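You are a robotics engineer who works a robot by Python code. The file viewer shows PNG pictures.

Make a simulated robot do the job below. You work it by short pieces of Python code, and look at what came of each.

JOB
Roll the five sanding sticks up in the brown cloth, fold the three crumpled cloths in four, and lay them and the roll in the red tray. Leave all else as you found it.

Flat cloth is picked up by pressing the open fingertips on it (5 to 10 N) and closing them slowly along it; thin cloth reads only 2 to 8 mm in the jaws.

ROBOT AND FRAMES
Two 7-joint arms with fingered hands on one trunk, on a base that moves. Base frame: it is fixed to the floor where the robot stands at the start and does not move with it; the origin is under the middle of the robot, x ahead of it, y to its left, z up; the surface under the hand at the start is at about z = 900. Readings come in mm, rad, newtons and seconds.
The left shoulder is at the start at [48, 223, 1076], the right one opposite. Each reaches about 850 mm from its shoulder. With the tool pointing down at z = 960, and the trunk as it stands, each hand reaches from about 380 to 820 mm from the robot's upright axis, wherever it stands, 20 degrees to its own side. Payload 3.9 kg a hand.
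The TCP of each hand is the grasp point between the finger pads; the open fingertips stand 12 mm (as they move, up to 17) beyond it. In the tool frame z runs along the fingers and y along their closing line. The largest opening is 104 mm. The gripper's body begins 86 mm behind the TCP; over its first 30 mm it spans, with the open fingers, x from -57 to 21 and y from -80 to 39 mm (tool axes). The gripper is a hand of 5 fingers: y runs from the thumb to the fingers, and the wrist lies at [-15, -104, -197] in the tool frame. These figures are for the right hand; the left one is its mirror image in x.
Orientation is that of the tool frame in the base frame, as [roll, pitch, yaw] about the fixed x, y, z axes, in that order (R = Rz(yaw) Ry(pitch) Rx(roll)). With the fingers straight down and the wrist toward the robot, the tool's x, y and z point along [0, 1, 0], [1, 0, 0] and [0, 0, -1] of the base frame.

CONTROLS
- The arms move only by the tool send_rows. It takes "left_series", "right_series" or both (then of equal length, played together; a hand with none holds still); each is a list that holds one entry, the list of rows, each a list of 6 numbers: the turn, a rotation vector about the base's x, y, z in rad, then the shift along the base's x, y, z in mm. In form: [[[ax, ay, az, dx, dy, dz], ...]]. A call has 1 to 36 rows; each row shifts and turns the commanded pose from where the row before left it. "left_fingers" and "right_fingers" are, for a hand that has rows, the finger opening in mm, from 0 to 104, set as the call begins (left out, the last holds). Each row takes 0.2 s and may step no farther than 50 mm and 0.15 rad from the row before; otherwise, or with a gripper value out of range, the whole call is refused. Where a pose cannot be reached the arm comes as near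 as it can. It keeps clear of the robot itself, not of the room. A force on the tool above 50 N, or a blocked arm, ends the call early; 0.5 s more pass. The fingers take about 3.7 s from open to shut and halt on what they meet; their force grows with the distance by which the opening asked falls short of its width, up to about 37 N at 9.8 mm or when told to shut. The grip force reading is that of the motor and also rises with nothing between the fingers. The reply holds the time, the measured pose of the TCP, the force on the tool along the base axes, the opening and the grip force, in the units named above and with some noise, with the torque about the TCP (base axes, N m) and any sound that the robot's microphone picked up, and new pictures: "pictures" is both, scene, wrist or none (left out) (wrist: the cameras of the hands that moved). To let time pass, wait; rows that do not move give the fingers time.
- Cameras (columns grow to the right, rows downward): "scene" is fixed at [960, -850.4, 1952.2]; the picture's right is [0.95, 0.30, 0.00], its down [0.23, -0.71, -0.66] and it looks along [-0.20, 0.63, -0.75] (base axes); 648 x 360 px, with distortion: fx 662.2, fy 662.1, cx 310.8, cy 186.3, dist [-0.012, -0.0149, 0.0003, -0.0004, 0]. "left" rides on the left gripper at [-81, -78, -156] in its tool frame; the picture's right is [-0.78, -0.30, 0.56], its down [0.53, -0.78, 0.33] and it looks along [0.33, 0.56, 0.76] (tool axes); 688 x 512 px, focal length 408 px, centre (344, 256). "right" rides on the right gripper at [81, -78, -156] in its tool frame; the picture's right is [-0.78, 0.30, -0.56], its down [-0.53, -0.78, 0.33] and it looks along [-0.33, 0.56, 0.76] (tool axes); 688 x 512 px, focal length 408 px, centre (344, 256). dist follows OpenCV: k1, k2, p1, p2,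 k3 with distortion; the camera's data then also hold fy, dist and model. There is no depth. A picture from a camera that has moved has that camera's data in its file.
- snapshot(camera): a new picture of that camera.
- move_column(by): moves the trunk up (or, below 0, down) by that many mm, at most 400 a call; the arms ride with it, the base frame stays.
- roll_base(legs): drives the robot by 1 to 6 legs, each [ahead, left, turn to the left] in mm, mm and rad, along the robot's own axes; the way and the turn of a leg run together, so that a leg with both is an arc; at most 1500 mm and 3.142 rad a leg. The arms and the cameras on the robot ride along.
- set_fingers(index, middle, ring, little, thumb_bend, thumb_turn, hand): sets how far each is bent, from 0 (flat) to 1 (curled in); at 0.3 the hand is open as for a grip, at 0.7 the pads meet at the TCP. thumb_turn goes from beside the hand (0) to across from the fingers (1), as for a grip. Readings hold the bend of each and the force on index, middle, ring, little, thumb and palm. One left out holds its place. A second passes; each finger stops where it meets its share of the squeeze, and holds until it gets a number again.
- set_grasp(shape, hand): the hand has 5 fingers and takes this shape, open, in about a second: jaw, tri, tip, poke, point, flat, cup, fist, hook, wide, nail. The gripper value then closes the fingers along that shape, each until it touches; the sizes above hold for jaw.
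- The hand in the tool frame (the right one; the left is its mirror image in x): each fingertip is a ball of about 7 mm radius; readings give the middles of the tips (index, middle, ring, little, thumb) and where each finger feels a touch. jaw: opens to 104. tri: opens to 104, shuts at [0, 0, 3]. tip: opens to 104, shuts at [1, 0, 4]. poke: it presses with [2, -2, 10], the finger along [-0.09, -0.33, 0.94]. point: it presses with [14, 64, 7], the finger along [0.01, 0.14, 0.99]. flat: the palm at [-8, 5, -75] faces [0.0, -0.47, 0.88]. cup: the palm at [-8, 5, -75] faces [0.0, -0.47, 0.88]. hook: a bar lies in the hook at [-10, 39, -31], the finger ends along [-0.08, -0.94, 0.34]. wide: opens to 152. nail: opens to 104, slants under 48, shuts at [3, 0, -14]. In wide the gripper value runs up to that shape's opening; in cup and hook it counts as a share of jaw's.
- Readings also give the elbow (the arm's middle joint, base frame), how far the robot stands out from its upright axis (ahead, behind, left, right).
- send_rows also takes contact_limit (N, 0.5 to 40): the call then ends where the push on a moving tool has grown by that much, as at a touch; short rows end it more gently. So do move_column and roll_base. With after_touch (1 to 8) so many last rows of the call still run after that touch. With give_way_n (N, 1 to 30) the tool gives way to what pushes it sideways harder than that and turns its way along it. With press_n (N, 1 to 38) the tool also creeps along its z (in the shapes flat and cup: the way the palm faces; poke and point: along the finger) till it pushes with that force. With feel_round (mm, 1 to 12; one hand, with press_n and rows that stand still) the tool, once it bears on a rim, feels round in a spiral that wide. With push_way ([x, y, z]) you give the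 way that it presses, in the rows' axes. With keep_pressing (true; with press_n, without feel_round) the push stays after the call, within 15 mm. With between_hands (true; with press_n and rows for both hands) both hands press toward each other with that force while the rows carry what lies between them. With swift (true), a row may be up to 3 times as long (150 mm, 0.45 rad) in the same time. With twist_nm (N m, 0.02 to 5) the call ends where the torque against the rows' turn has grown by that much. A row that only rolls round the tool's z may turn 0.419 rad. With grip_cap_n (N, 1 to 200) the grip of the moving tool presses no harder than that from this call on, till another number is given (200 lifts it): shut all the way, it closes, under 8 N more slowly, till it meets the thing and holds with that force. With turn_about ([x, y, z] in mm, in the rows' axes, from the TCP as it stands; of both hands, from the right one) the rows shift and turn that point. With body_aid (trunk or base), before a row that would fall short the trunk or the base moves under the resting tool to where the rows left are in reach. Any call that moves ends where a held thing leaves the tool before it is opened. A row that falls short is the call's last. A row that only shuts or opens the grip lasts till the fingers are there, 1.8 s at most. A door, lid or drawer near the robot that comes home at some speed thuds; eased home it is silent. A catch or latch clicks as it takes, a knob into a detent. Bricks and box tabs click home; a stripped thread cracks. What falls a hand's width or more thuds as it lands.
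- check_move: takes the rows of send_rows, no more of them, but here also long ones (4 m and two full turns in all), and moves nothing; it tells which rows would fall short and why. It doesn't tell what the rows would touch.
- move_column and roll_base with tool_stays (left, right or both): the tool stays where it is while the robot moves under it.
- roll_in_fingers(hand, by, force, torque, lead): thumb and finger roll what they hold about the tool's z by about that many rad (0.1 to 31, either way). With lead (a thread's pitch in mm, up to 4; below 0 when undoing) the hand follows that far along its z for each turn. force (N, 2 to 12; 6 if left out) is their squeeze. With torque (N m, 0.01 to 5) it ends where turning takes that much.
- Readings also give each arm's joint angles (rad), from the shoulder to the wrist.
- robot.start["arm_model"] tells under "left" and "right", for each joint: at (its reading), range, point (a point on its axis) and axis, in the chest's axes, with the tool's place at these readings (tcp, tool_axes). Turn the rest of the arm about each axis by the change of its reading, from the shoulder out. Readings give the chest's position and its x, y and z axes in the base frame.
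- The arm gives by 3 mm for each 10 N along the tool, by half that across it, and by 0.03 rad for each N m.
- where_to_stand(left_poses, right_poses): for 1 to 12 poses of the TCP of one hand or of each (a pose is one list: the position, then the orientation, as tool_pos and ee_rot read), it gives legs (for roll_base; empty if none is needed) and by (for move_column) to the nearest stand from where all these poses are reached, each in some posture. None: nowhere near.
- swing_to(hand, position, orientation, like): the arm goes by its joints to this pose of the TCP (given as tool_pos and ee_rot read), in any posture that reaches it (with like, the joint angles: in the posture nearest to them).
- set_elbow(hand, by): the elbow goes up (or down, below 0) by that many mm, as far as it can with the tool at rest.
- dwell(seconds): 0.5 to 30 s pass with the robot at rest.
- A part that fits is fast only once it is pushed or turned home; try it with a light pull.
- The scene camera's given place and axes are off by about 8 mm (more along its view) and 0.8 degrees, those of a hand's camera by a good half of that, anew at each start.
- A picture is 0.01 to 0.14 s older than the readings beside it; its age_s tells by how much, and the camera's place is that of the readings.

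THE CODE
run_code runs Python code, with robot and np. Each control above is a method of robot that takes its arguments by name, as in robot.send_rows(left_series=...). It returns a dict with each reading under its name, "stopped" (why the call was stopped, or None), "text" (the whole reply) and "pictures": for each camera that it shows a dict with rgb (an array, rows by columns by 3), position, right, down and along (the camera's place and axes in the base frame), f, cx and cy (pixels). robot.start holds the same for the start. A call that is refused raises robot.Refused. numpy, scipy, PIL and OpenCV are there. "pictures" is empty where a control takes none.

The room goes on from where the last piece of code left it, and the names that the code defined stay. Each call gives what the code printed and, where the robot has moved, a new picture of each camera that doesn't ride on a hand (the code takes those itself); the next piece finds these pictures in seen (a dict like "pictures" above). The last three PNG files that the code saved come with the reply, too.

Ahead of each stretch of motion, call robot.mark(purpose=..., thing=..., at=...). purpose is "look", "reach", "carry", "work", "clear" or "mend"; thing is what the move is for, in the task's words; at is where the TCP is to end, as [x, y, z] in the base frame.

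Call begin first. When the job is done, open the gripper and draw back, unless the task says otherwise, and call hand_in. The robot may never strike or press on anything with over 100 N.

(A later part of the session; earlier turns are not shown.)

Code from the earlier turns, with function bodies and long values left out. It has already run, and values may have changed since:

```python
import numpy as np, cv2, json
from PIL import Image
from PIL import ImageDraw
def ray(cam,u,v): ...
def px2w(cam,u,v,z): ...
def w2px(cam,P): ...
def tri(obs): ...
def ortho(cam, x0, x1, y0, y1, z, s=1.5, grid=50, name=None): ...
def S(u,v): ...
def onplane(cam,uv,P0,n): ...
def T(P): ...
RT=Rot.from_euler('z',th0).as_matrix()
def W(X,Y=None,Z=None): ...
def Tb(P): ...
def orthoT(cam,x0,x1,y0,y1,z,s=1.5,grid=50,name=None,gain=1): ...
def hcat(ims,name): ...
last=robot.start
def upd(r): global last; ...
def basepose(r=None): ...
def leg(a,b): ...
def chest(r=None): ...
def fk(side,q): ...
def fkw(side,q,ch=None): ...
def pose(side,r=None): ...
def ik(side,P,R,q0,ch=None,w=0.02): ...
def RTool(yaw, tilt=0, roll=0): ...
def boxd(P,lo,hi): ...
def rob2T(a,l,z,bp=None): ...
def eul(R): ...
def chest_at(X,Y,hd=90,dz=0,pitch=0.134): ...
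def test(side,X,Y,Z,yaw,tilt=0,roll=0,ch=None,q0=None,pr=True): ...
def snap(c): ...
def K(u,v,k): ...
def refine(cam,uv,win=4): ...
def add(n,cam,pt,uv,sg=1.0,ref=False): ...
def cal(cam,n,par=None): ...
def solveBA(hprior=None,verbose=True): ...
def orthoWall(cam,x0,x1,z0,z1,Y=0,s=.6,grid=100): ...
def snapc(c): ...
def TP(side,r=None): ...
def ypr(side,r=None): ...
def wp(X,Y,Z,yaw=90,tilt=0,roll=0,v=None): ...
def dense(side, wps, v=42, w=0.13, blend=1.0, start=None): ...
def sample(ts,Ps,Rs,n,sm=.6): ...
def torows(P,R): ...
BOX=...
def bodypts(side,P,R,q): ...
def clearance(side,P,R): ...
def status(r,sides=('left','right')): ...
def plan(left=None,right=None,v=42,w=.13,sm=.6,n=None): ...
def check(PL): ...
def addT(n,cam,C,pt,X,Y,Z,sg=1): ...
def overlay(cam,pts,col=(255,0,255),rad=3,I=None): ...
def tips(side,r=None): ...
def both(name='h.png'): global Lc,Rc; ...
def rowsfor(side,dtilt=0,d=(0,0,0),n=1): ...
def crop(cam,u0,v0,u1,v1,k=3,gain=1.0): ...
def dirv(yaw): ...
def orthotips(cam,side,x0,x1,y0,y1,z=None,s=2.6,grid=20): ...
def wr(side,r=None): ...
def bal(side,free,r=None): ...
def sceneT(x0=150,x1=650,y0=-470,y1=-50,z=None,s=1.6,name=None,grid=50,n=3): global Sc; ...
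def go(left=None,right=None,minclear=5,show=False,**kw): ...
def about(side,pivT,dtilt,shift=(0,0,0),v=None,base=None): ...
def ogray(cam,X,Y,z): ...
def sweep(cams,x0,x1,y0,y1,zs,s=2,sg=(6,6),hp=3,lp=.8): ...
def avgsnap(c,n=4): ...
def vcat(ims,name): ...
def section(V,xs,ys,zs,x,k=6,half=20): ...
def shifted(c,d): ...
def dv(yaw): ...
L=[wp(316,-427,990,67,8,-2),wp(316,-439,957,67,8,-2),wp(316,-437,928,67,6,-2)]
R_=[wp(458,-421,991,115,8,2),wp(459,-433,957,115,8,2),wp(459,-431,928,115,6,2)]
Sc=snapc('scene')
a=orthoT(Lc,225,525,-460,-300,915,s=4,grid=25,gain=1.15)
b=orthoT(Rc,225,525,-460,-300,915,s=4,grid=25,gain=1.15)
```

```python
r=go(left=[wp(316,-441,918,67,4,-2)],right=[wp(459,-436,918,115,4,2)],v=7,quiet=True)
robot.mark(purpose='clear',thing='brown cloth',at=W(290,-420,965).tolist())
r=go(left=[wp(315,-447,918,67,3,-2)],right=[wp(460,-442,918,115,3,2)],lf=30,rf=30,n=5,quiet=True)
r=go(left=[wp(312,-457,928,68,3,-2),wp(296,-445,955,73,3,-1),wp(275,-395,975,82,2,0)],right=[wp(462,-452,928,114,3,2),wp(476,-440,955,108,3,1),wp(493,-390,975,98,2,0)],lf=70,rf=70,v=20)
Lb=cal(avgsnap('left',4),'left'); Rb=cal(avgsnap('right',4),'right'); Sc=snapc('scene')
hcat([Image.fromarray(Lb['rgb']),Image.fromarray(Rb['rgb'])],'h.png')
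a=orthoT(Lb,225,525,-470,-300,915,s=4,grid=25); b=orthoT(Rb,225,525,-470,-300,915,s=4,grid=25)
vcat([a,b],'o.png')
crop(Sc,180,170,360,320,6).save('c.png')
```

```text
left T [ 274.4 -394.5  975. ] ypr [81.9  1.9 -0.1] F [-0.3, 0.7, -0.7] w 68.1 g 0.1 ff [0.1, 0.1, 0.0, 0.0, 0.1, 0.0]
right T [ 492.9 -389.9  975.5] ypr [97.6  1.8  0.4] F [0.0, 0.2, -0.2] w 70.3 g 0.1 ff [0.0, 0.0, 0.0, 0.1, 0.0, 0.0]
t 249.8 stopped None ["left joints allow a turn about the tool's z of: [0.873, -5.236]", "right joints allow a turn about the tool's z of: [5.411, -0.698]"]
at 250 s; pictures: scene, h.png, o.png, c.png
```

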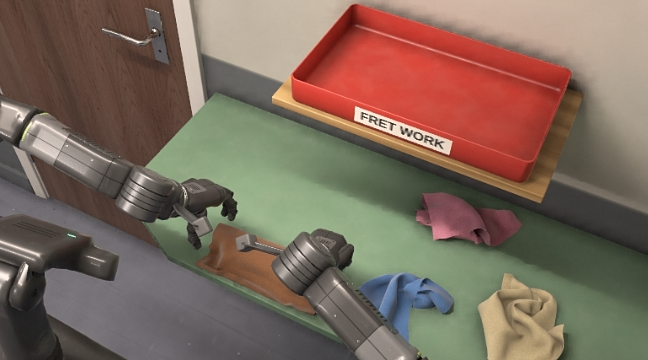

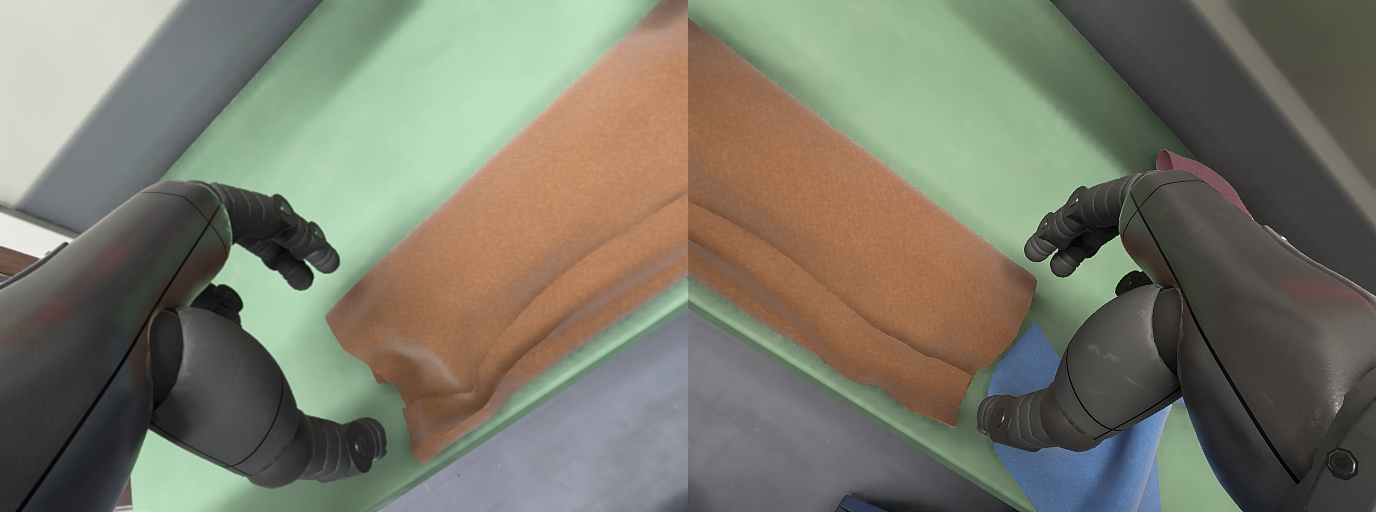

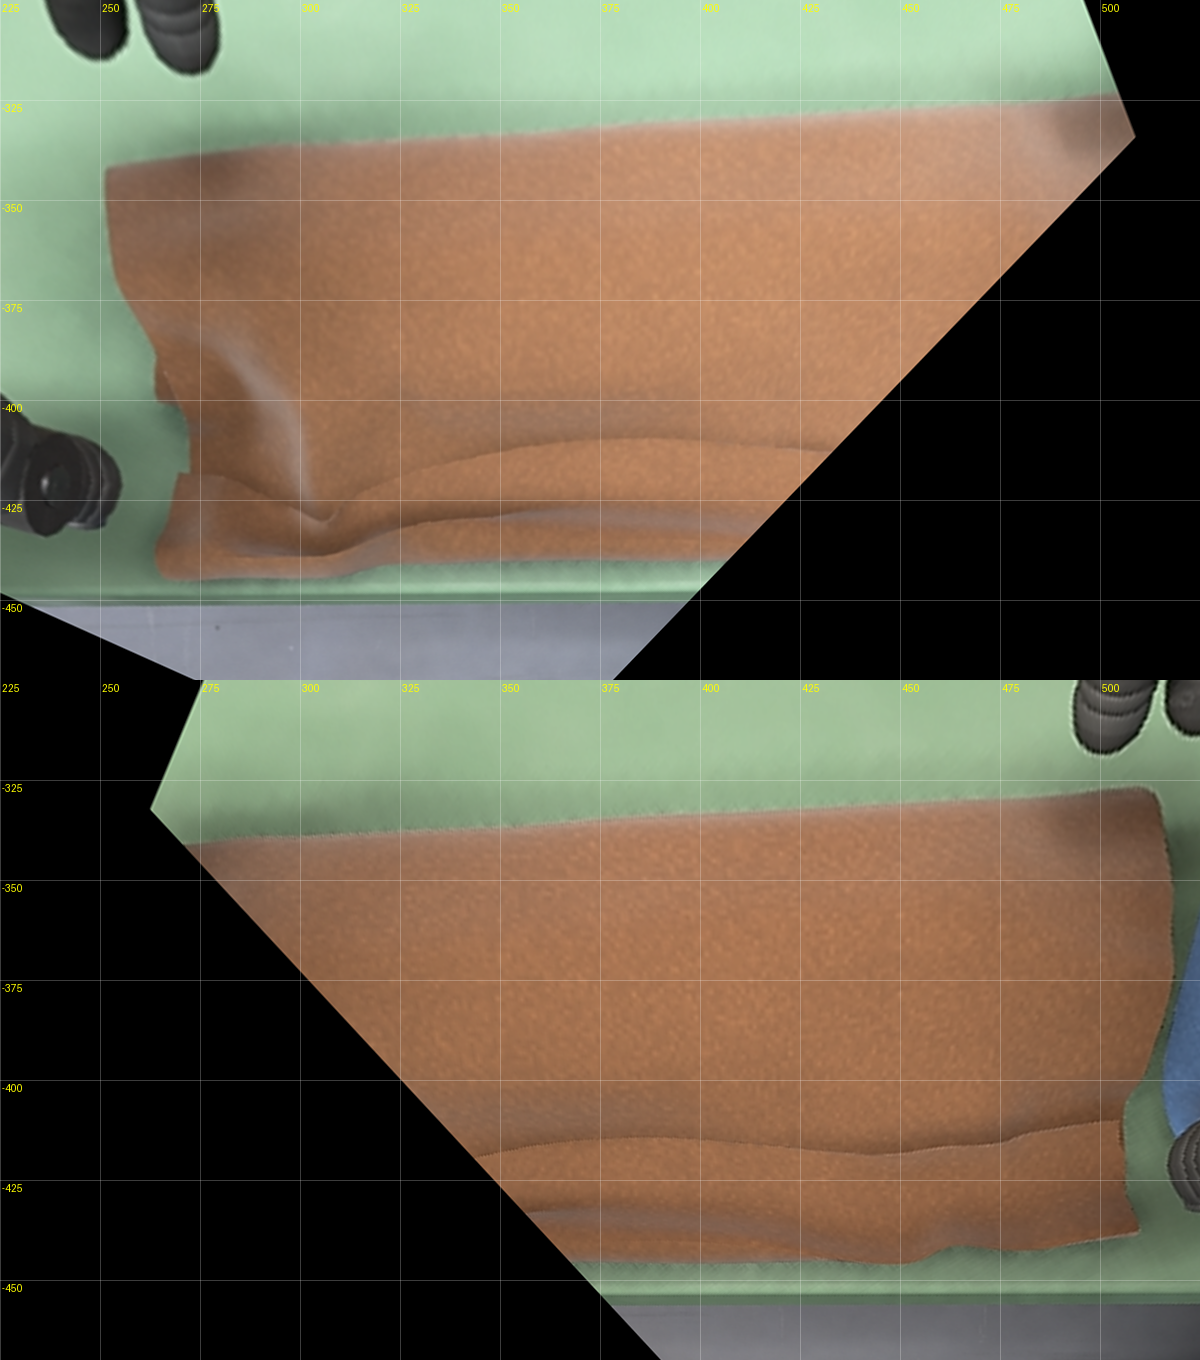

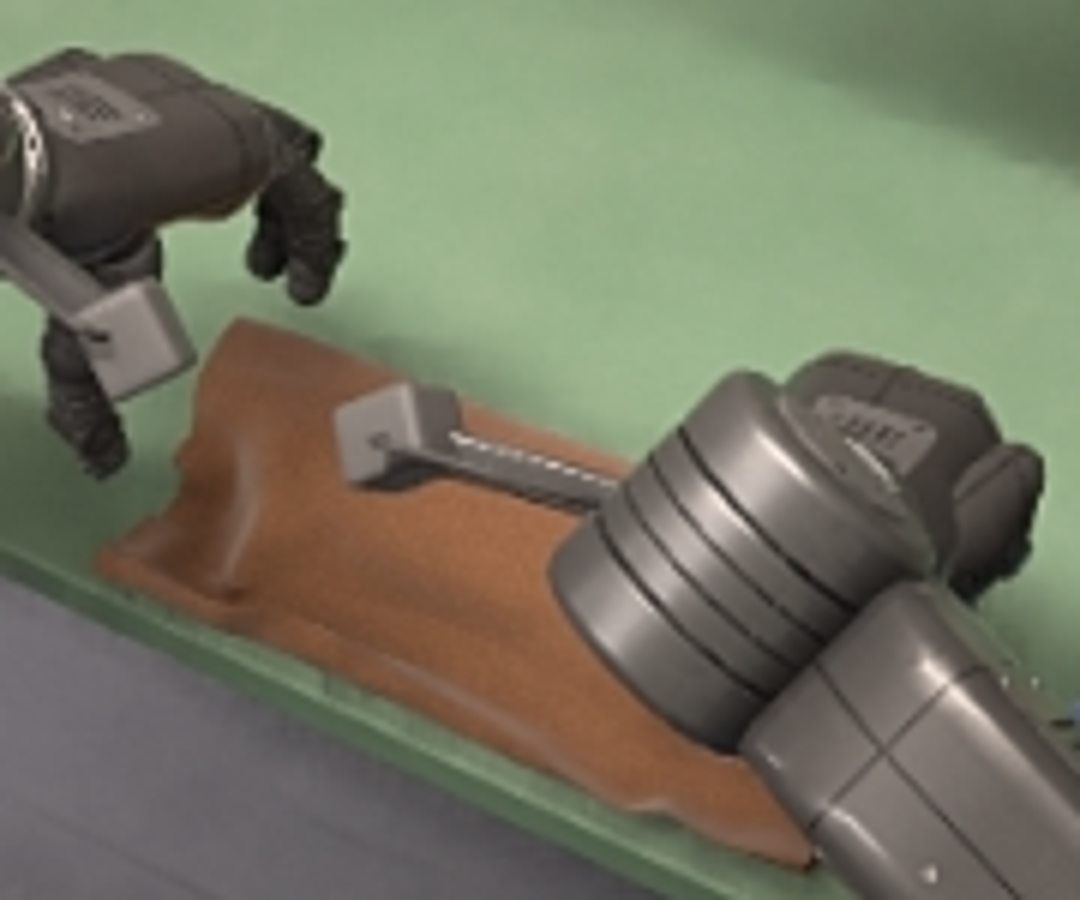

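```python
robot.mark(purpose='reach',thing='brown cloth roll',at=W(273,-371,913).tolist())
L=[wp(273,-373,950,84,0,0),wp(273,-371,917,84,0,0)]; R_=[wp(491,-361,950,100,0,0),wp(491,-359,917,100,0,0)]
go(left=L,right=R_,v=14,dry=True)
r=go(left=L,right=R_,v=14,contact_limit=6)
both('h.png')
print(Tb(tips('left')).round(1),Tb(tips('right')).round(1))
```

```text
left rows 8 near {} ikerr 0.0 q [ 2.18  0.43 -1.95  2.06 -1.95  1.2  -1.5 ]
right rows 8 near {} ikerr 0.0 q [ 1.67  0.99 -1.4   2.15 -2.05  1.34 -2.13]
hands apart (16, 'cam', 'cam', 3)
every row is in reach
left fingertips at the last pose, as now bent (base frame): [[592.0, -130.0, 912.0], [575.0, -124.0, 912.0], [546.0, -166.0, 973.0], [534.0, -164.0, 979.0], [559.0, -208.0, 914.0]]
right fingertips at the last pose, as now bent (base frame): [[780.0, -154.0, 913.0], [797.0, -153.0, 913.0], [812.0, -202.0, 972.0], [824.0, -203.0, 979.0], [787.0, -238.0, 914.0]]
left T [ 273.2 -371.5  916.8] ypr [83.8 -0.4  0.1] F [-0.8, 0.7, -0.2] w 68.1 g 0.0 ff [0.1, 0.1, 0.0, 0.0, 0.1, 0.1]
right T [ 491.2 -359.2  916.6] ypr [100.    0.1  -0.4] F [0.0, 0.3, 0.2] w 70.3 g 0.1 ff [0.1, 0.1, 0.0, 0.0, 0.1, 0.1]
t 253.2 stopped None ["left joints allow a turn about the tool's z of: [0.873, -5.411]", "right joints allow a turn about the tool's z of: [5.585, -0.524]"]
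[[ 286.4 -331.2  912.2]
 [ 269.  -329.1  912. ]
 [ 247.9 -375.7  972.6]
 [ 235.9 -374.3  979.1]
 [ 268.9 -414.1  913.8]] [[ 476.2 -320.9  912.6]
 [ 492.8 -316.9  912.5]
 [ 516.7 -362.2  971.3]
 [ 528.2 -361.1  978.5]
 [ 497.9 -401.9  913.8]]
at 253 s; pictures: scene, h.png
```

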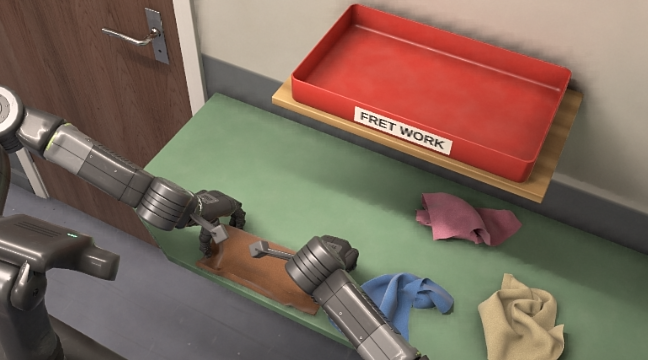

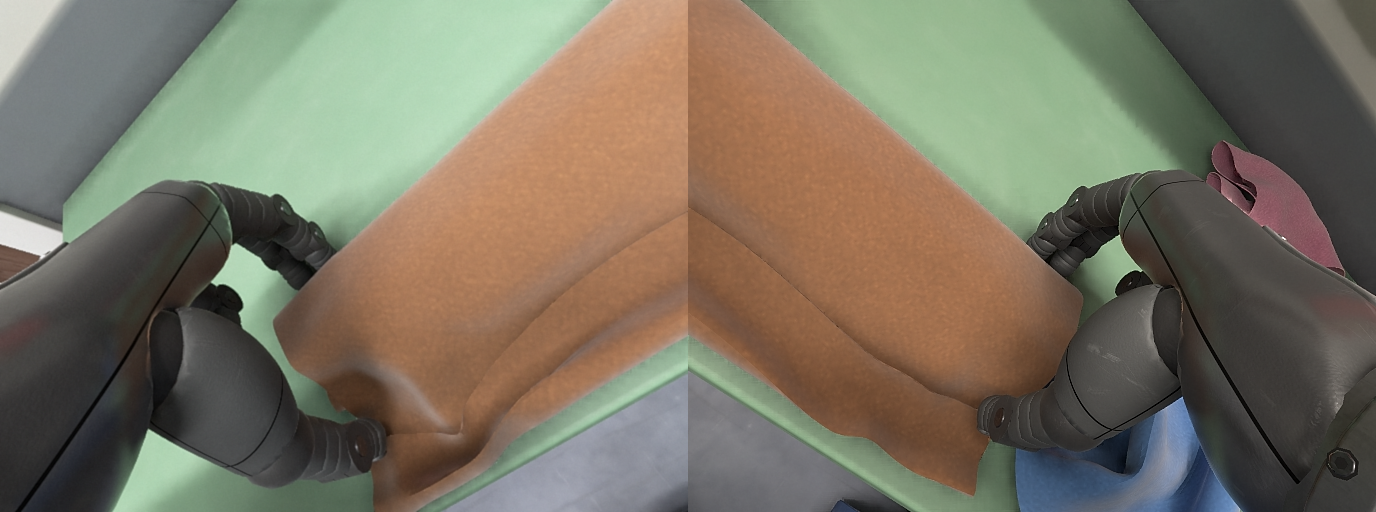

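```python
r=go(left=[wp(275.5,-370.5,914,92,0,0)],right=[wp(490.5,-359,914,98,0,0)],n=3,quiet=True)
r=upd(robot.send_rows(left_series=[rowsfor('left',0,-3*dv(92),13)],right_series=[rowsfor('right',0,-3*dv(98),13)],left_fingers=0,right_fingers=0,press_n=3,grip_cap_n=25)); status(r)
both('h.png')
print(Tb(tips('left')).round(1),Tb(tips('right')).round(1))
```

```text
left T [ 276.4 -372.5  913.5] ypr [92.2  0.1 -0.2] F [0.3, 1.5, 3.4] w 0.0 g 25.0 ff [0.0, 0.0, 0.0, 0.0, 0.1, 0.0]
right T [ 491.3 -361.   913.5] ypr [98.2 -0.1  0. ] F [-0.4, 0.0, 1.7] w 0.0 g 24.9 ff [0.1, 0.0, 0.0, 0.1, 0.0, 0.0]
t 260.2 stopped None ["left joints allow a turn about the tool's z of: [1.047, -5.236]", "right joints allow a turn about the tool's z of: [5.585, -0.524]"]
[[ 286.1 -371.2  910. ]
 [ 267.5 -371.6  909.6]
 [ 251.2 -378.   978.4]
 [ 239.1 -380.4  983.5]
 [ 277.6 -383.7  909.3]] [[ 480.4 -359.9  909.7]
 [ 500.2 -364.1  911.5]
 [ 516.5 -361.5  978.3]
 [ 528.8 -361.2  984.5]
 [ 492.5 -370.   910.6]]
at 260 s; pictures: scene, h.png
```

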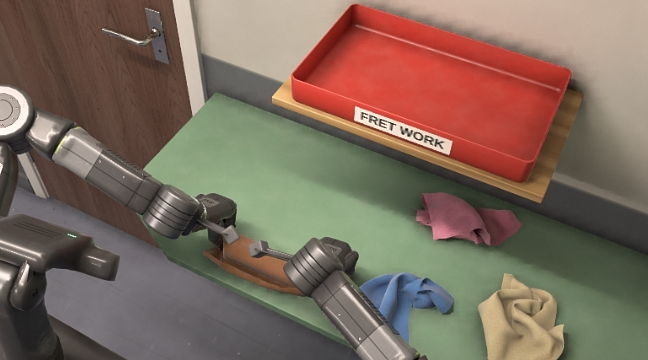

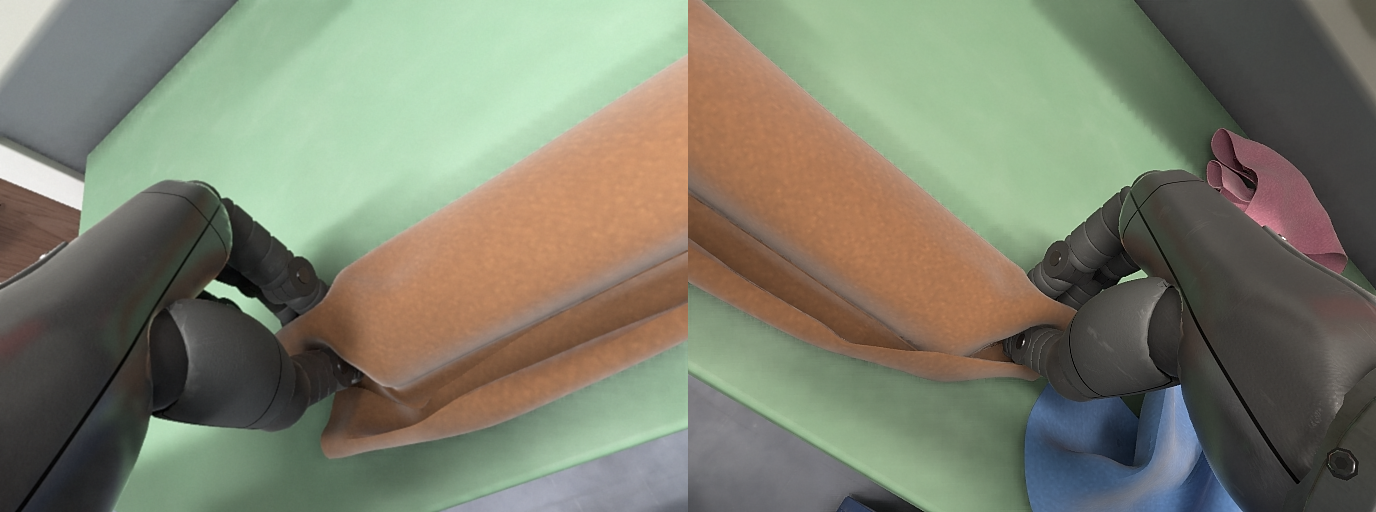

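```python
robot.mark(purpose='work',thing='brown cloth roll',at=W(276,-360,985).tolist())
r=go(left=[wp(276,-368,950,92,5,0)],right=[wp(491.5,-357,950,98,5,0)],v=8)
both('h.png'); Sc=snapc('scene'); crop(Sc,180,170,360,320,6).save('c.png')
```

```text
left T [ 275.8 -368.   948.4] ypr [92.1  5.2  0.2] F [-0.5, 0.5, -1.1] w 0.0 g 24.7 ff [0.1, 0.0, 0.1, 0.1, 0.1, 0.0]
right T [ 490.9 -356.7  949.4] ypr [98.1  5.1  0.3] F [-0.4, 0.2, -0.4] w 0.0 g 24.8 ff [0.1, 0.1, 0.0, 0.0, 0.0, 0.0]
t 262.2 stopped None ["left joints allow a turn about the tool's z of: [1.047, -5.236]", "right joints allow a turn about the tool's z of: [5.411, -0.524]"]
at 262 s; pictures: scene, h.png, c.png
```

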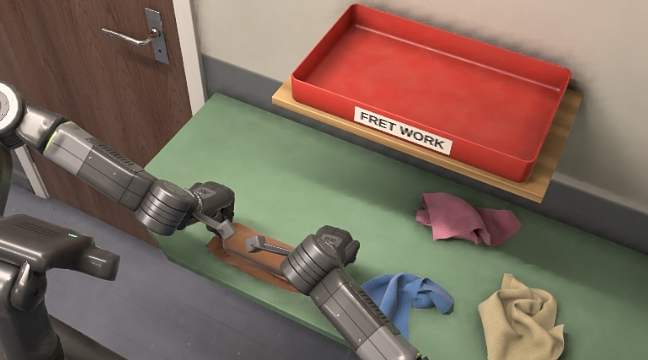

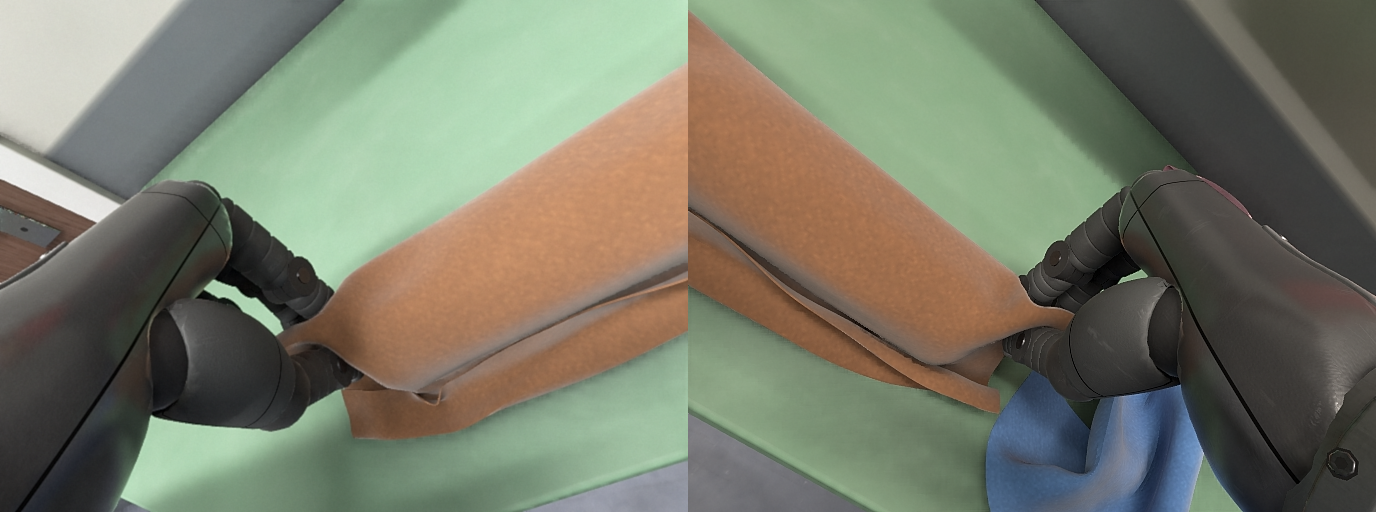

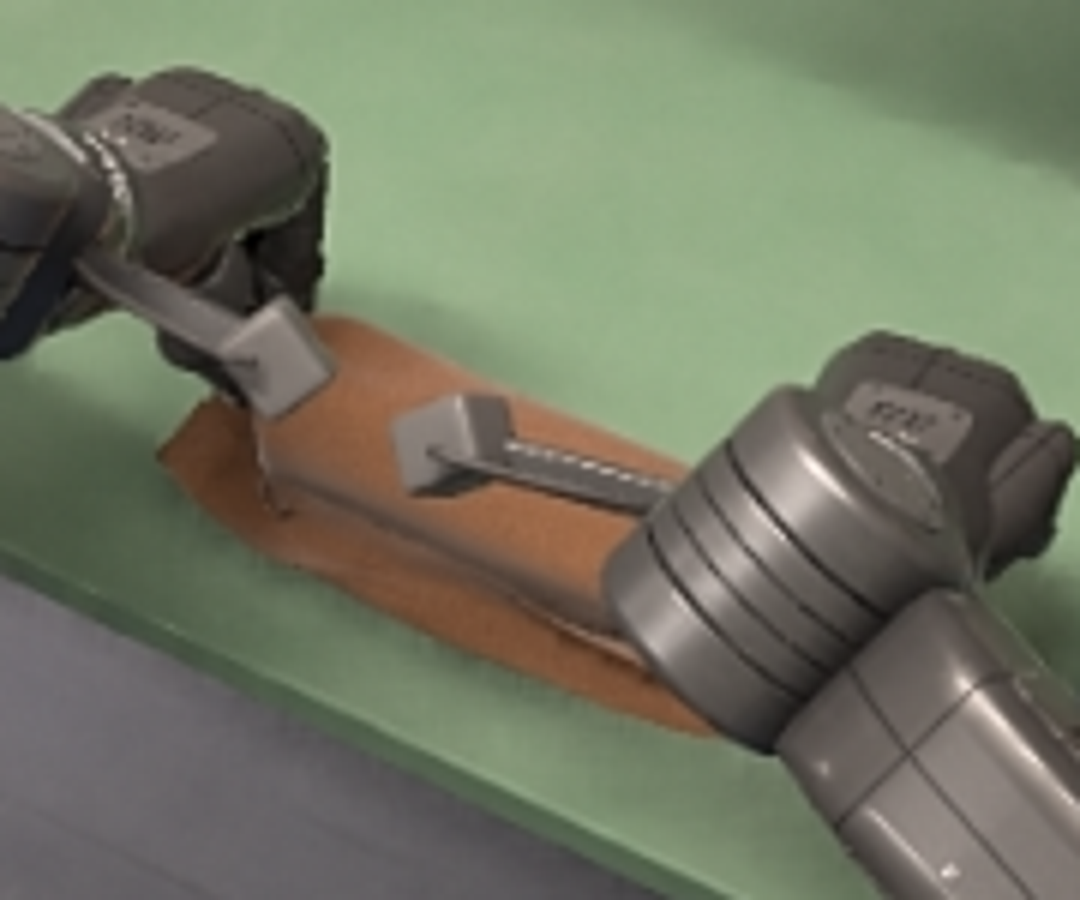

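```python
L=[wp(276,-350,985,92,18,0),wp(276,-330,1005,92,35,0)]; R_=[wp(491.5,-342,985,96,18,0),wp(492,-326,1005,94,35,0)]
go(left=L,right=R_,v=12,dry=True)
```

```text
left rows 8 near {} ikerr 0.0 q [ 2.31  0.31 -2.02  2.2  -2.44  1.53 -1.05]
right rows 8 near {} ikerr 0.0 q [ 1.62  1.07 -1.34  2.39 -2.69  1.31 -1.81]
hands apart (-4, 'cam', 'cam', 6)
every row is in reach
left fingertips at the last pose, as now bent (base frame): [[592.0, -126.0, 1002.0], [573.0, -123.0, 1002.0], [551.0, -164.0, 1057.0], [538.0, -166.0, 1059.0], [582.0, -134.0, 995.0]]
right fingertips at the last pose, as now bent (base frame): [[785.0, -157.0, 1003.0], [803.0, -166.0, 1001.0], [814.0, -206.0, 1056.0], [826.0, -212.0, 1060.0], [793.0, -168.0, 997.0]]
at 262 s; pictures: scene
```

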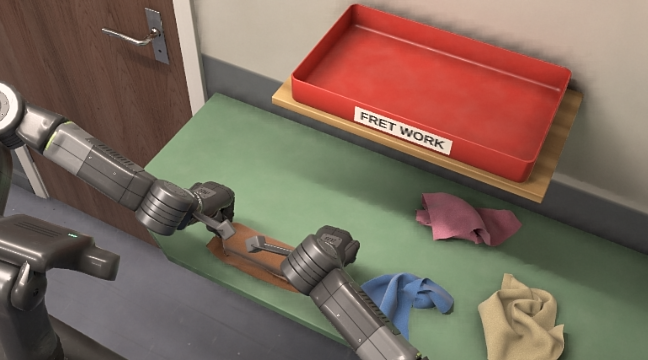

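```python
r=go(left=L,right=R_,v=12)
both('h.png'); Sc=snapc('scene'); crop(Sc,180,150,360,300,6).save('c.png')
```

```text
left T [ 275.7 -330.  1005.2] ypr [91.9 35.1  0.1] F [-1.7, 0.8, -1.4] w 0.0 g 25.1 ff [0.0, 0.0, 0.0, 0.0, 0.1, 0.0]
right T [ 492.4 -326.4 1004.8] ypr [94.  34.9 -0.2] F [-0.1, 0.3, -0.5] w 0.0 g 25.0 ff [0.0, 0.0, 0.0, 0.0, 0.1, 0.1]
t 264.2 stopped None ["left joints allow a turn about the tool's z of: [1.396, -4.712]", "right joints allow a turn about the tool's z of: [5.236, -0.873]"]
at 266 s; pictures: scene, h.png, c.png
```

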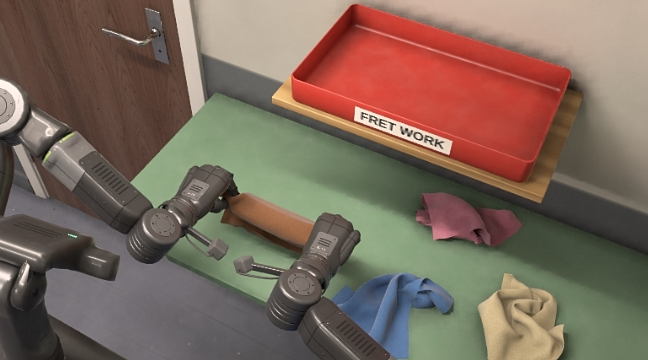

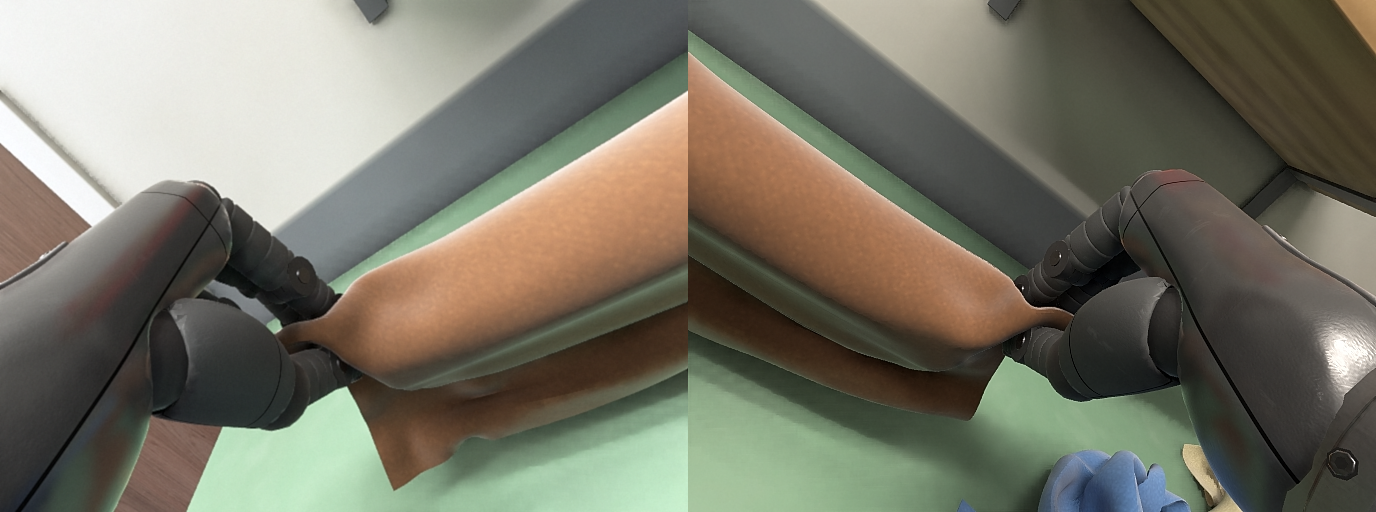

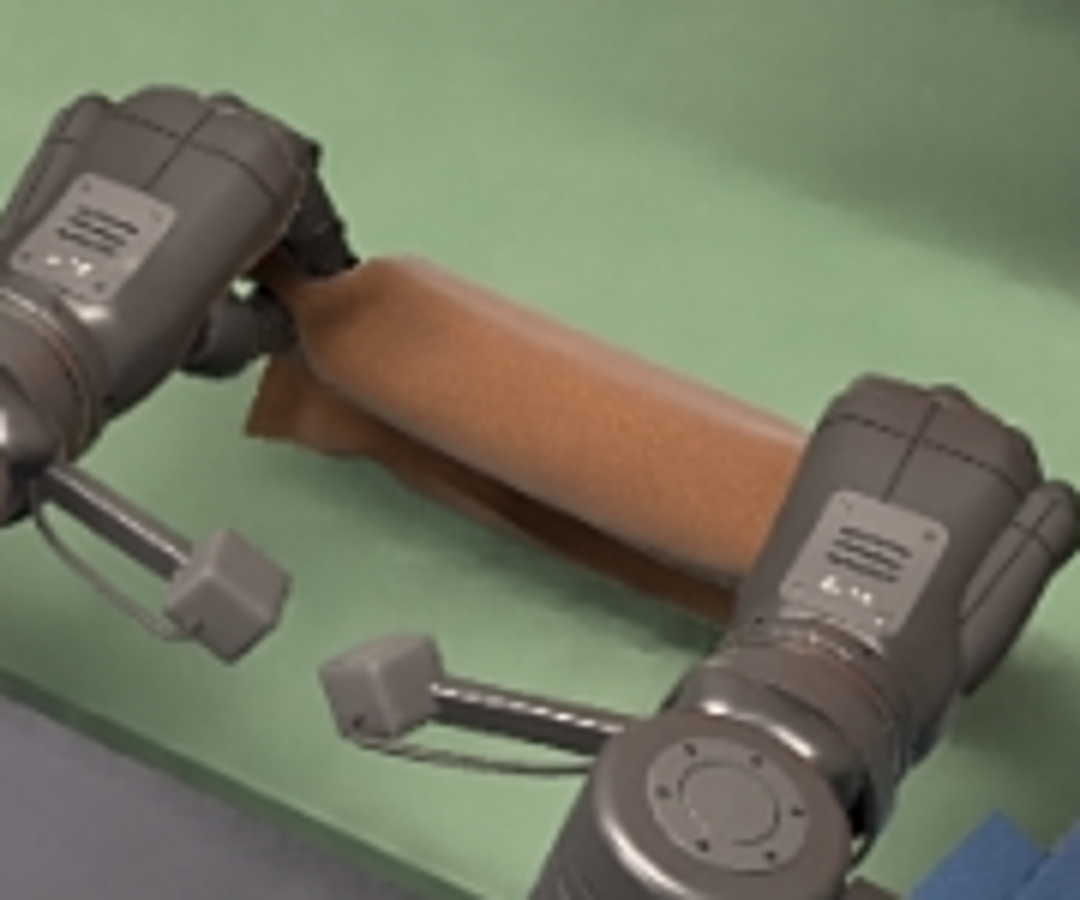

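```python
try:
    print(tri([(Lc,(395,490)),(Sc,(221.2,222.2))]))
except Exception as e: print(e)
for X0 in (70,100,130):
    for Y,Zz,t in ((-45,990,35),(-110,918,25)):
        test('left',X0,Y,Zz,91,t); test('right',X0+216,Y,Zz,92,t)
print({k:v for k,v in last.items() if 'stands' in k or 'trunk' in k})
```

```text
not enough values to unpack (expected 3, got 2)
left (70, -45, 990, 91, 35, 0) [ 2.1   0.5  -2.29  1.18 -2.53  0.47 -1.49] err 0.0 0.0 elbow [ -61. -510. 1176.] wrist [  58. -244. 1091.]
right (286, -45, 990, 92, 35, 0) [ 1.68  0.02 -1.43  0.85 -2.76  0.87 -1.97] err 0.1 0.0 elbow [ 514. -464. 1068.] wrist [ 308. -243. 1092.]
left (70, -110, 918, 91, 25, 0) [ 2.1   0.6  -2.31  1.44 -2.47  0.58 -1.52] err 0.0 0.0 elbow [ -90. -525. 1171.] wrist [  58. -288. 1052.]
right (286, -110, 918, 92, 25, 0) [ 1.59  0.13 -1.44  1.15 -2.7   1.08 -1.94] err 0.0 0.0 elbow [ 551. -467. 1039.] wrist [ 307. -287. 1053.]
left (100, -45, 990, 91, 35, 0) [ 2.09  0.45 -2.26  1.19 -2.52  0.53 -1.49] err 0.0 0.0 elbow [ -46. -502. 1175.] wrist [  88. -244. 1091.]
right (316, -45, 990, 92, 35, 0) [ 1.67  0.11 -1.42  0.94 -2.75  0.87 -1.98] err 0.1 0.0 elbow [ 544. -464. 1066.] wrist [ 338. -243. 1092.]
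left (100, -110, 918, 91, 25, 0) [ 2.09  0.55 -2.28  1.44 -2.46  0.63 -1.51] err 0.0 0.0 elbow [ -75. -515. 1170.] wrist [  88. -288. 1052.]
right (316, -110, 918, 92, 25, 0) [ 1.58  0.21 -1.44  1.22 -2.69  1.07 -1.95] err 0.0 0.0 elbow [ 579. -470. 1038.] wrist [ 337. -287. 1053.]
left (130, -45, 990, 91, 35, 0) [ 2.07  0.4  -2.23  1.18 -2.51  0.58 -1.48] err 0.0 0.0 elbow [ -30. -495. 1174.] wrist [ 118. -244. 1091.]
right (346, -45, 990, 92, 35, 0) [ 1.67  0.19 -1.42  1.01 -2.74  0.86 -2.  ] err 0.1 0.0 elbow [ 571. -467. 1064.] wrist [ 368. -243. 1092.]
left (130, -110, 918, 91, 25, 0) [ 2.07  0.49 -2.25  1.43 -2.45  0.69 -1.49] err 0.0 0.0 elbow [ -58. -506. 1168.] wrist [ 118. -288. 1052.]
right (346, -110, 918, 92, 25, 0) [ 1.58  0.29 -1.43  1.28 -2.67  1.05 -1.97] err 0.0 0.0 elbow [ 604. -475. 1037.] wrist [ 367. -287. 1053.]
{'trunk travel left (down, up)': [-198.0, 194.0], 'stands out': [540.0, 420.0, 380.0, 570.0]}
at 266 s; pictures: none, as the robot has not moved
```

```python
P,res=tri([(Lc,395,490),(Sc,221.2,222.2)]); print(Tb(P),res)
for X in (500,505,510): print(Tb(onplane(Rc,(284,420),W(X,0,0),RT[:,0])))
for uv,X in (((600,398),375),((687,368),420),((480,438),320)): print('Ledge',Tb(onplane(Lc,uv,W(X,0,0),RT[:,0])))
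zs2=np.arange(940,1060,1.)
V,xs,ys=sweep([Lc,shifted(Rc,(0,1.5,1.2))],350,410,-380,-280,zs2,s=3,sg=(18,3))
def section2(V,xs,ys,zs,k=6):
    a=V[::-1,::-1].mean(2); a=cv2.applyColorMap((np.clip(a/.6,0,1)*255).astype(np.uint8),cv2.COLORMAP_VIRIDIS)[...,::-1]
    y0,y1=ys[-1],ys[0]; I=Image.fromarray(a).resize((int((y1-y0)*k),int((zs[-1]-zs[0])*k)),Image.BILINEAR); d=ImageDraw.Draw(I,'RGBA')
    for y in range(int(np.ceil(y0/10))*10,int(y1),10): d.line([((y-y0)*k,0),((y-y0)*k,I.size[1])],fill=(255,255,255,50)); d.text(((y-y0)*k+1,1),str(y))
    for z in range(int(np.ceil(zs[0]/10))*10,int(zs[-1]),10): d.line([(0,(zs[-1]-z)*k),(I.size[0],(zs[-1]-z)*k)],fill=(255,255,255,50)); d.text((1,(zs[-1]-z)*k-10),str(z))
    return I
I=section2(V,xs,ys,zs2); d=ImageDraw.Draw(I)
# silhouette rays in the YZ plane
def rayline(c,uv,col):
    o=Tb(np.array(c['position'])); e=Tb(np.array(c['position'])+ray(c,*uv)*400)
    f=lambda p:((p[1]-ys[-1])*6,(zs2[-1]-p[2])*6); d.line([f(o),f(e)],fill=col)
for uv,col in (((600,150),'red'),((600,296),'orange'),((600,322),'yellow'),((600,400),'white')): rayline(Lc,uv,col)
for uv,col in (((180+500/6,150+295/6),'cyan'),((180+560/6,150+515/6),'cyan'),((180+560/6,150+552/6),'magenta')): 
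    o=Tb(np.array(Sc['position'])); e=Tb(np.array(Sc['position'])+ray(Sc,*uv)*2000)
    f=lambda p:((p[1]-ys[-1])*6,(zs2[-1]-p[2])*6); d.line([f(o),f(e)],fill=col)
I.save('sec.png')
```

```text
[ 253.77764256 -348.39804631  925.8500242 ] [np.float64(1.4998511724234858), np.float64(1.4998511724235688)]
[ 500.         -342.09651381  951.14607587]
[ 505.         -332.57179496  942.24711758]
[ 510.         -323.04707611  933.3481593 ]
Ledge [ 375.         -599.50499251 1236.43824432]
Ledge [ 420.         -167.8919056   708.26729831]
Ledge [ 320.         -378.58887223  971.48807884]
at 266 s; pictures: sec.png
```

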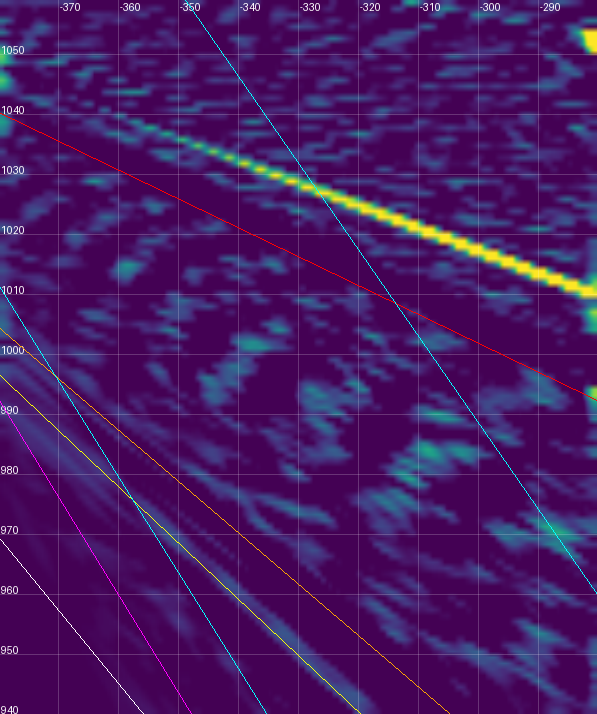

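```python
XL=62; XR=XL+216.5
L=[wp(200,-230,1008,92,35,0),wp(XL+15,-85,1003,91,35,0),wp(XL,-42,990,91,35,0,v=14),wp(XL,-48,972,91,33,0,v=10),wp(XL,-76,946,91,28,0,v=10),wp(XL,-92,930,91,22,0,v=8)]
R_=[wp(200+216.5,-228,1008,94,35,0),wp(XR+15,-85,1003,93,35,0),wp(XR,-42,990,93,35,0,v=14),wp(XR,-48,972,93,33,0,v=10),wp(XR,-76,946,93,28,0,v=10),wp(XR,-92,930,93,22,0,v=8)]
print(BOX)
go(left=L,right=R_,v=26,dry=True)
PL=plan(L,R_,26); print([round(float(np.linalg.norm(a-b)),1) for a,b in zip(PL['left'][0],PL['right'][0])])
```

```text
{'shelf': ([328, -262, 1200], [796, 0, 1226]), 'trayF': ([360, -272, 1218], [768, -250, 1290]), 'wall': ([-2000, -2, 0], [2000, 100, 2500]), 'table': ([10, -450, 870], [1150, 0, 900.7]), 'cab': ([715, -1400, 0], [1200, -450, 915]), 'can': ([770, -970, 890], [900, -840, 1030])}
left rows 27 near {'wall': (37, 'knuck', 18)} ikerr 0.0 q [ 2.16  0.51 -2.42  1.3  -2.18  0.46 -1.69]
right rows 27 near {'wall': (36, 'knuck', 18)} ikerr 0.0 q [ 1.63  0.05 -1.41  0.97 -2.58  1.02 -2.07]
hands apart (-5, 'cam', 'cam', 26)
every row is in reach
left fingertips at the last pose, as now bent (base frame): [[426.0, 148.0, 926.0], [408.0, 149.0, 927.0], [387.0, 123.0, 989.0], [374.0, 122.0, 992.0], [416.0, 138.0, 922.0]]
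right fingertips at the last pose, as now bent (base frame): [[619.0, 113.0, 927.0], [638.0, 102.0, 926.0], [649.0, 76.0, 989.0], [661.0, 71.0, 994.0], [626.0, 100.0, 924.0]]
[216.7, 216.7, 216.7, 216.6, 216.4, 216.3, 216.2, 216.1, 216.0, 216.0, 215.9, 215.8, 215.8, 215.8, 216.2, 216.3, 216.3, 216.4, 216.5, 216.5, 216.5, 216.5, 216.5, 216.5, 216.5, 216.5, 216.5, 216.5]
at 269 s; pictures: scene
```

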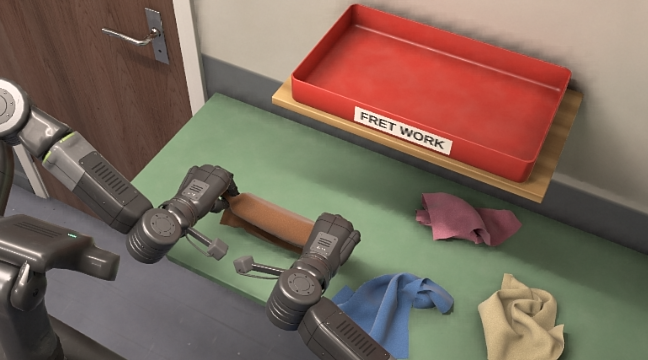

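```python
robot.mark(purpose='carry',thing='brown cloth roll',at=W(XL,-92,930).tolist())
r=go(left=L,right=R_,v=26)
both('h.png'); Sc=snapc('scene'); crop(Sc,150,70,330,220,6).save('c.png')
```

```text
left T [ 61.6 -92.5 929.7] ypr [91.1 22.1 -0.1] F [-1.6, 0.1, -1.3] w 0.0 g 25.3 ff [0.1, 0.1, 0.1, 0.0, 0.1, 0.1]
right T [277.7 -91.2 929.9] ypr [92.8 22.   0.1] F [-0.6, 0.3, -0.3] w 0.0 g 24.6 ff [0.1, 0.0, 0.0, 0.1, 0.0, 0.1]
t 276.9 stopped None ["left joints allow a turn about the tool's z of: [0.175, -1.571]", "right joints allow a turn about the tool's z of: [0.698, -0.524]"]
at 279 s; pictures: scene, h.png, c.png
```

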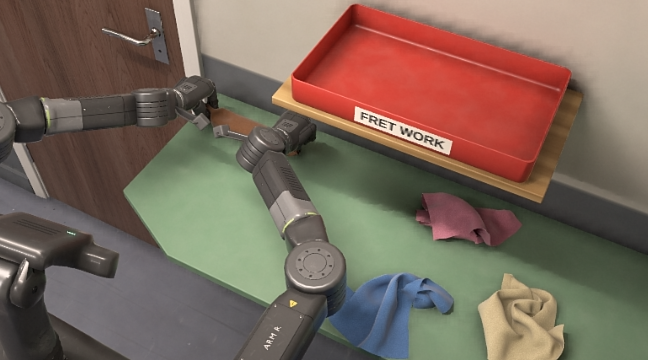

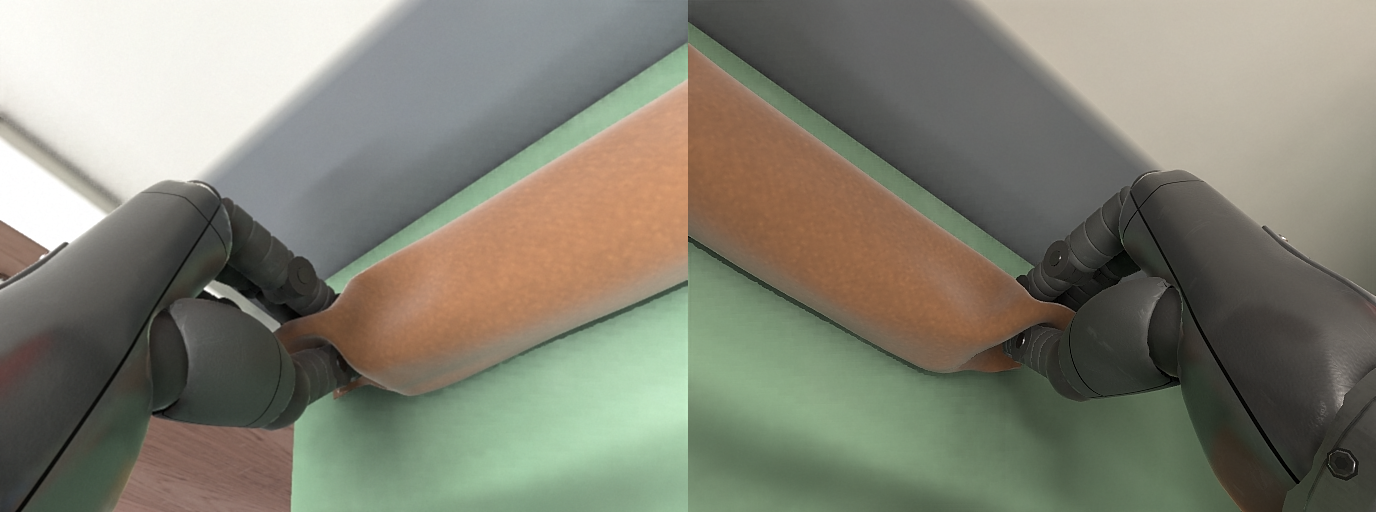

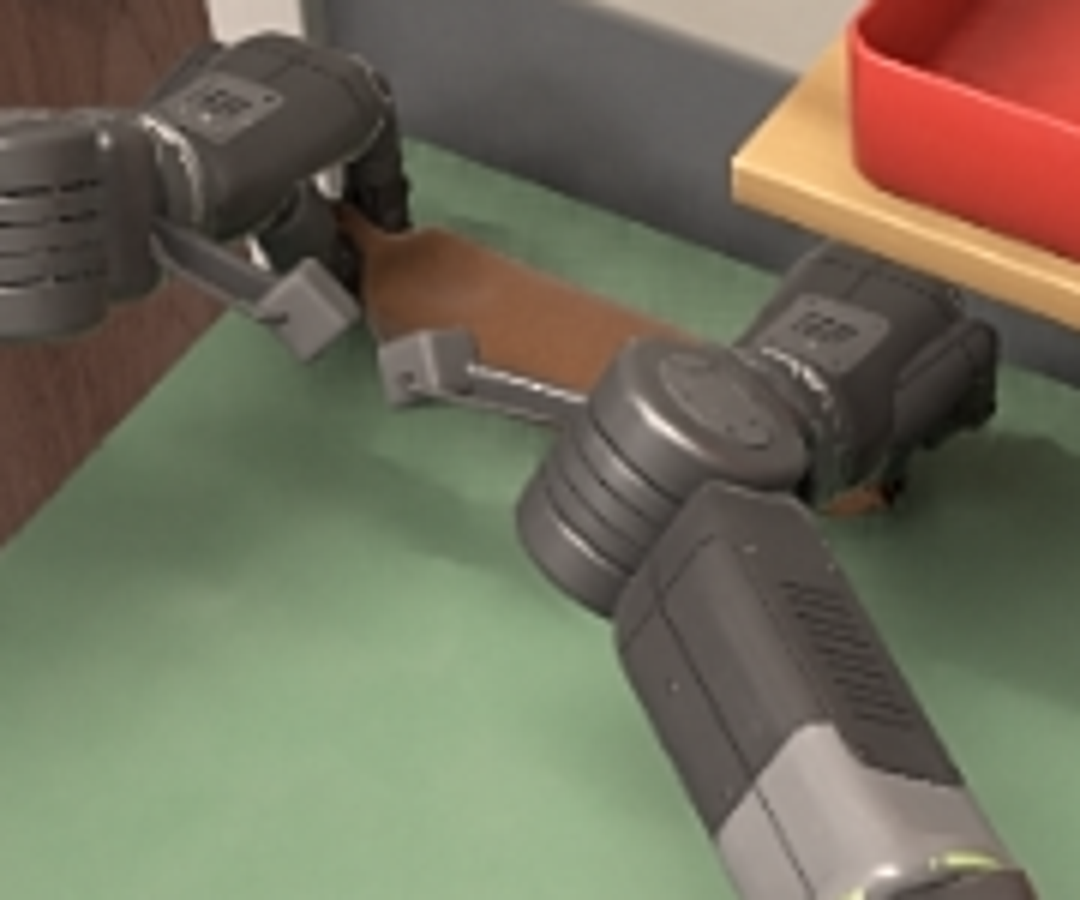

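```python
r=go(left=[wp(XL,-99,922,91,14,0)],right=[wp(XR,-98,922,93,14,0)],v=5,quiet=True)
robot.mark(purpose='clear',thing='brown cloth roll',at=W(XL-10,-190,1010).tolist())
r=go(left=[wp(XL-3,-100,923,91,12,0)],right=[wp(XR+3,-99,923,93,12,0)],lf=44,rf=44,n=7,quiet=True)
r=go(left=[wp(XL-12,-104,945,90,12,0),wp(XL-10,-118,985,88,12,0),wp(XL+10,-200,1020,86,12,0)],right=[wp(XR+12,-106,940,94,14,0),wp(XR+12,-125,975,95,22,0),wp(XR+20,-205,1010,96,20,0)],v=28)
Lb=cal(avgsnap('left',4),'left'); Rb=cal(avgsnap('right',4),'right'); Sc=snapc('scene')
hcat([Image.fromarray(Lb['rgb']),Image.fromarray(Rb['rgb'])],'h.png')
a=orthoT(Lb,10,330,-170,-20,918,s=3.5,grid=25); b=orthoT(Rb,10,330,-170,-20,918,s=3.5,grid=25)
vcat([a,b],'o.png')
crop(Sc,150,70,330,220,6).save('c.png')
```

```text
left T [  72.4 -199.4 1019.4] ypr [86.3 12.  -0.3] F [-1.4, 0.8, -0.8] w 44.5 g 0.1 ff [0.1, 0.0, 0.1, 0.0, 0.1, 0.1]
right T [ 299.2 -205.2 1010.1] ypr [95.5 20.   0.1] F [0.1, 0.0, 0.0] w 44.2 g 0.0 ff [0.1, 0.0, 0.0, 0.0, 0.0, 0.0]
t 287.1 stopped None ["left joints allow a turn about the tool's z of: [0.349, -2.269]", "right joints allow a turn about the tool's z of: [1.745, -0.698]"]
at 287 s; pictures: scene, h.png, o.png, c.png
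```

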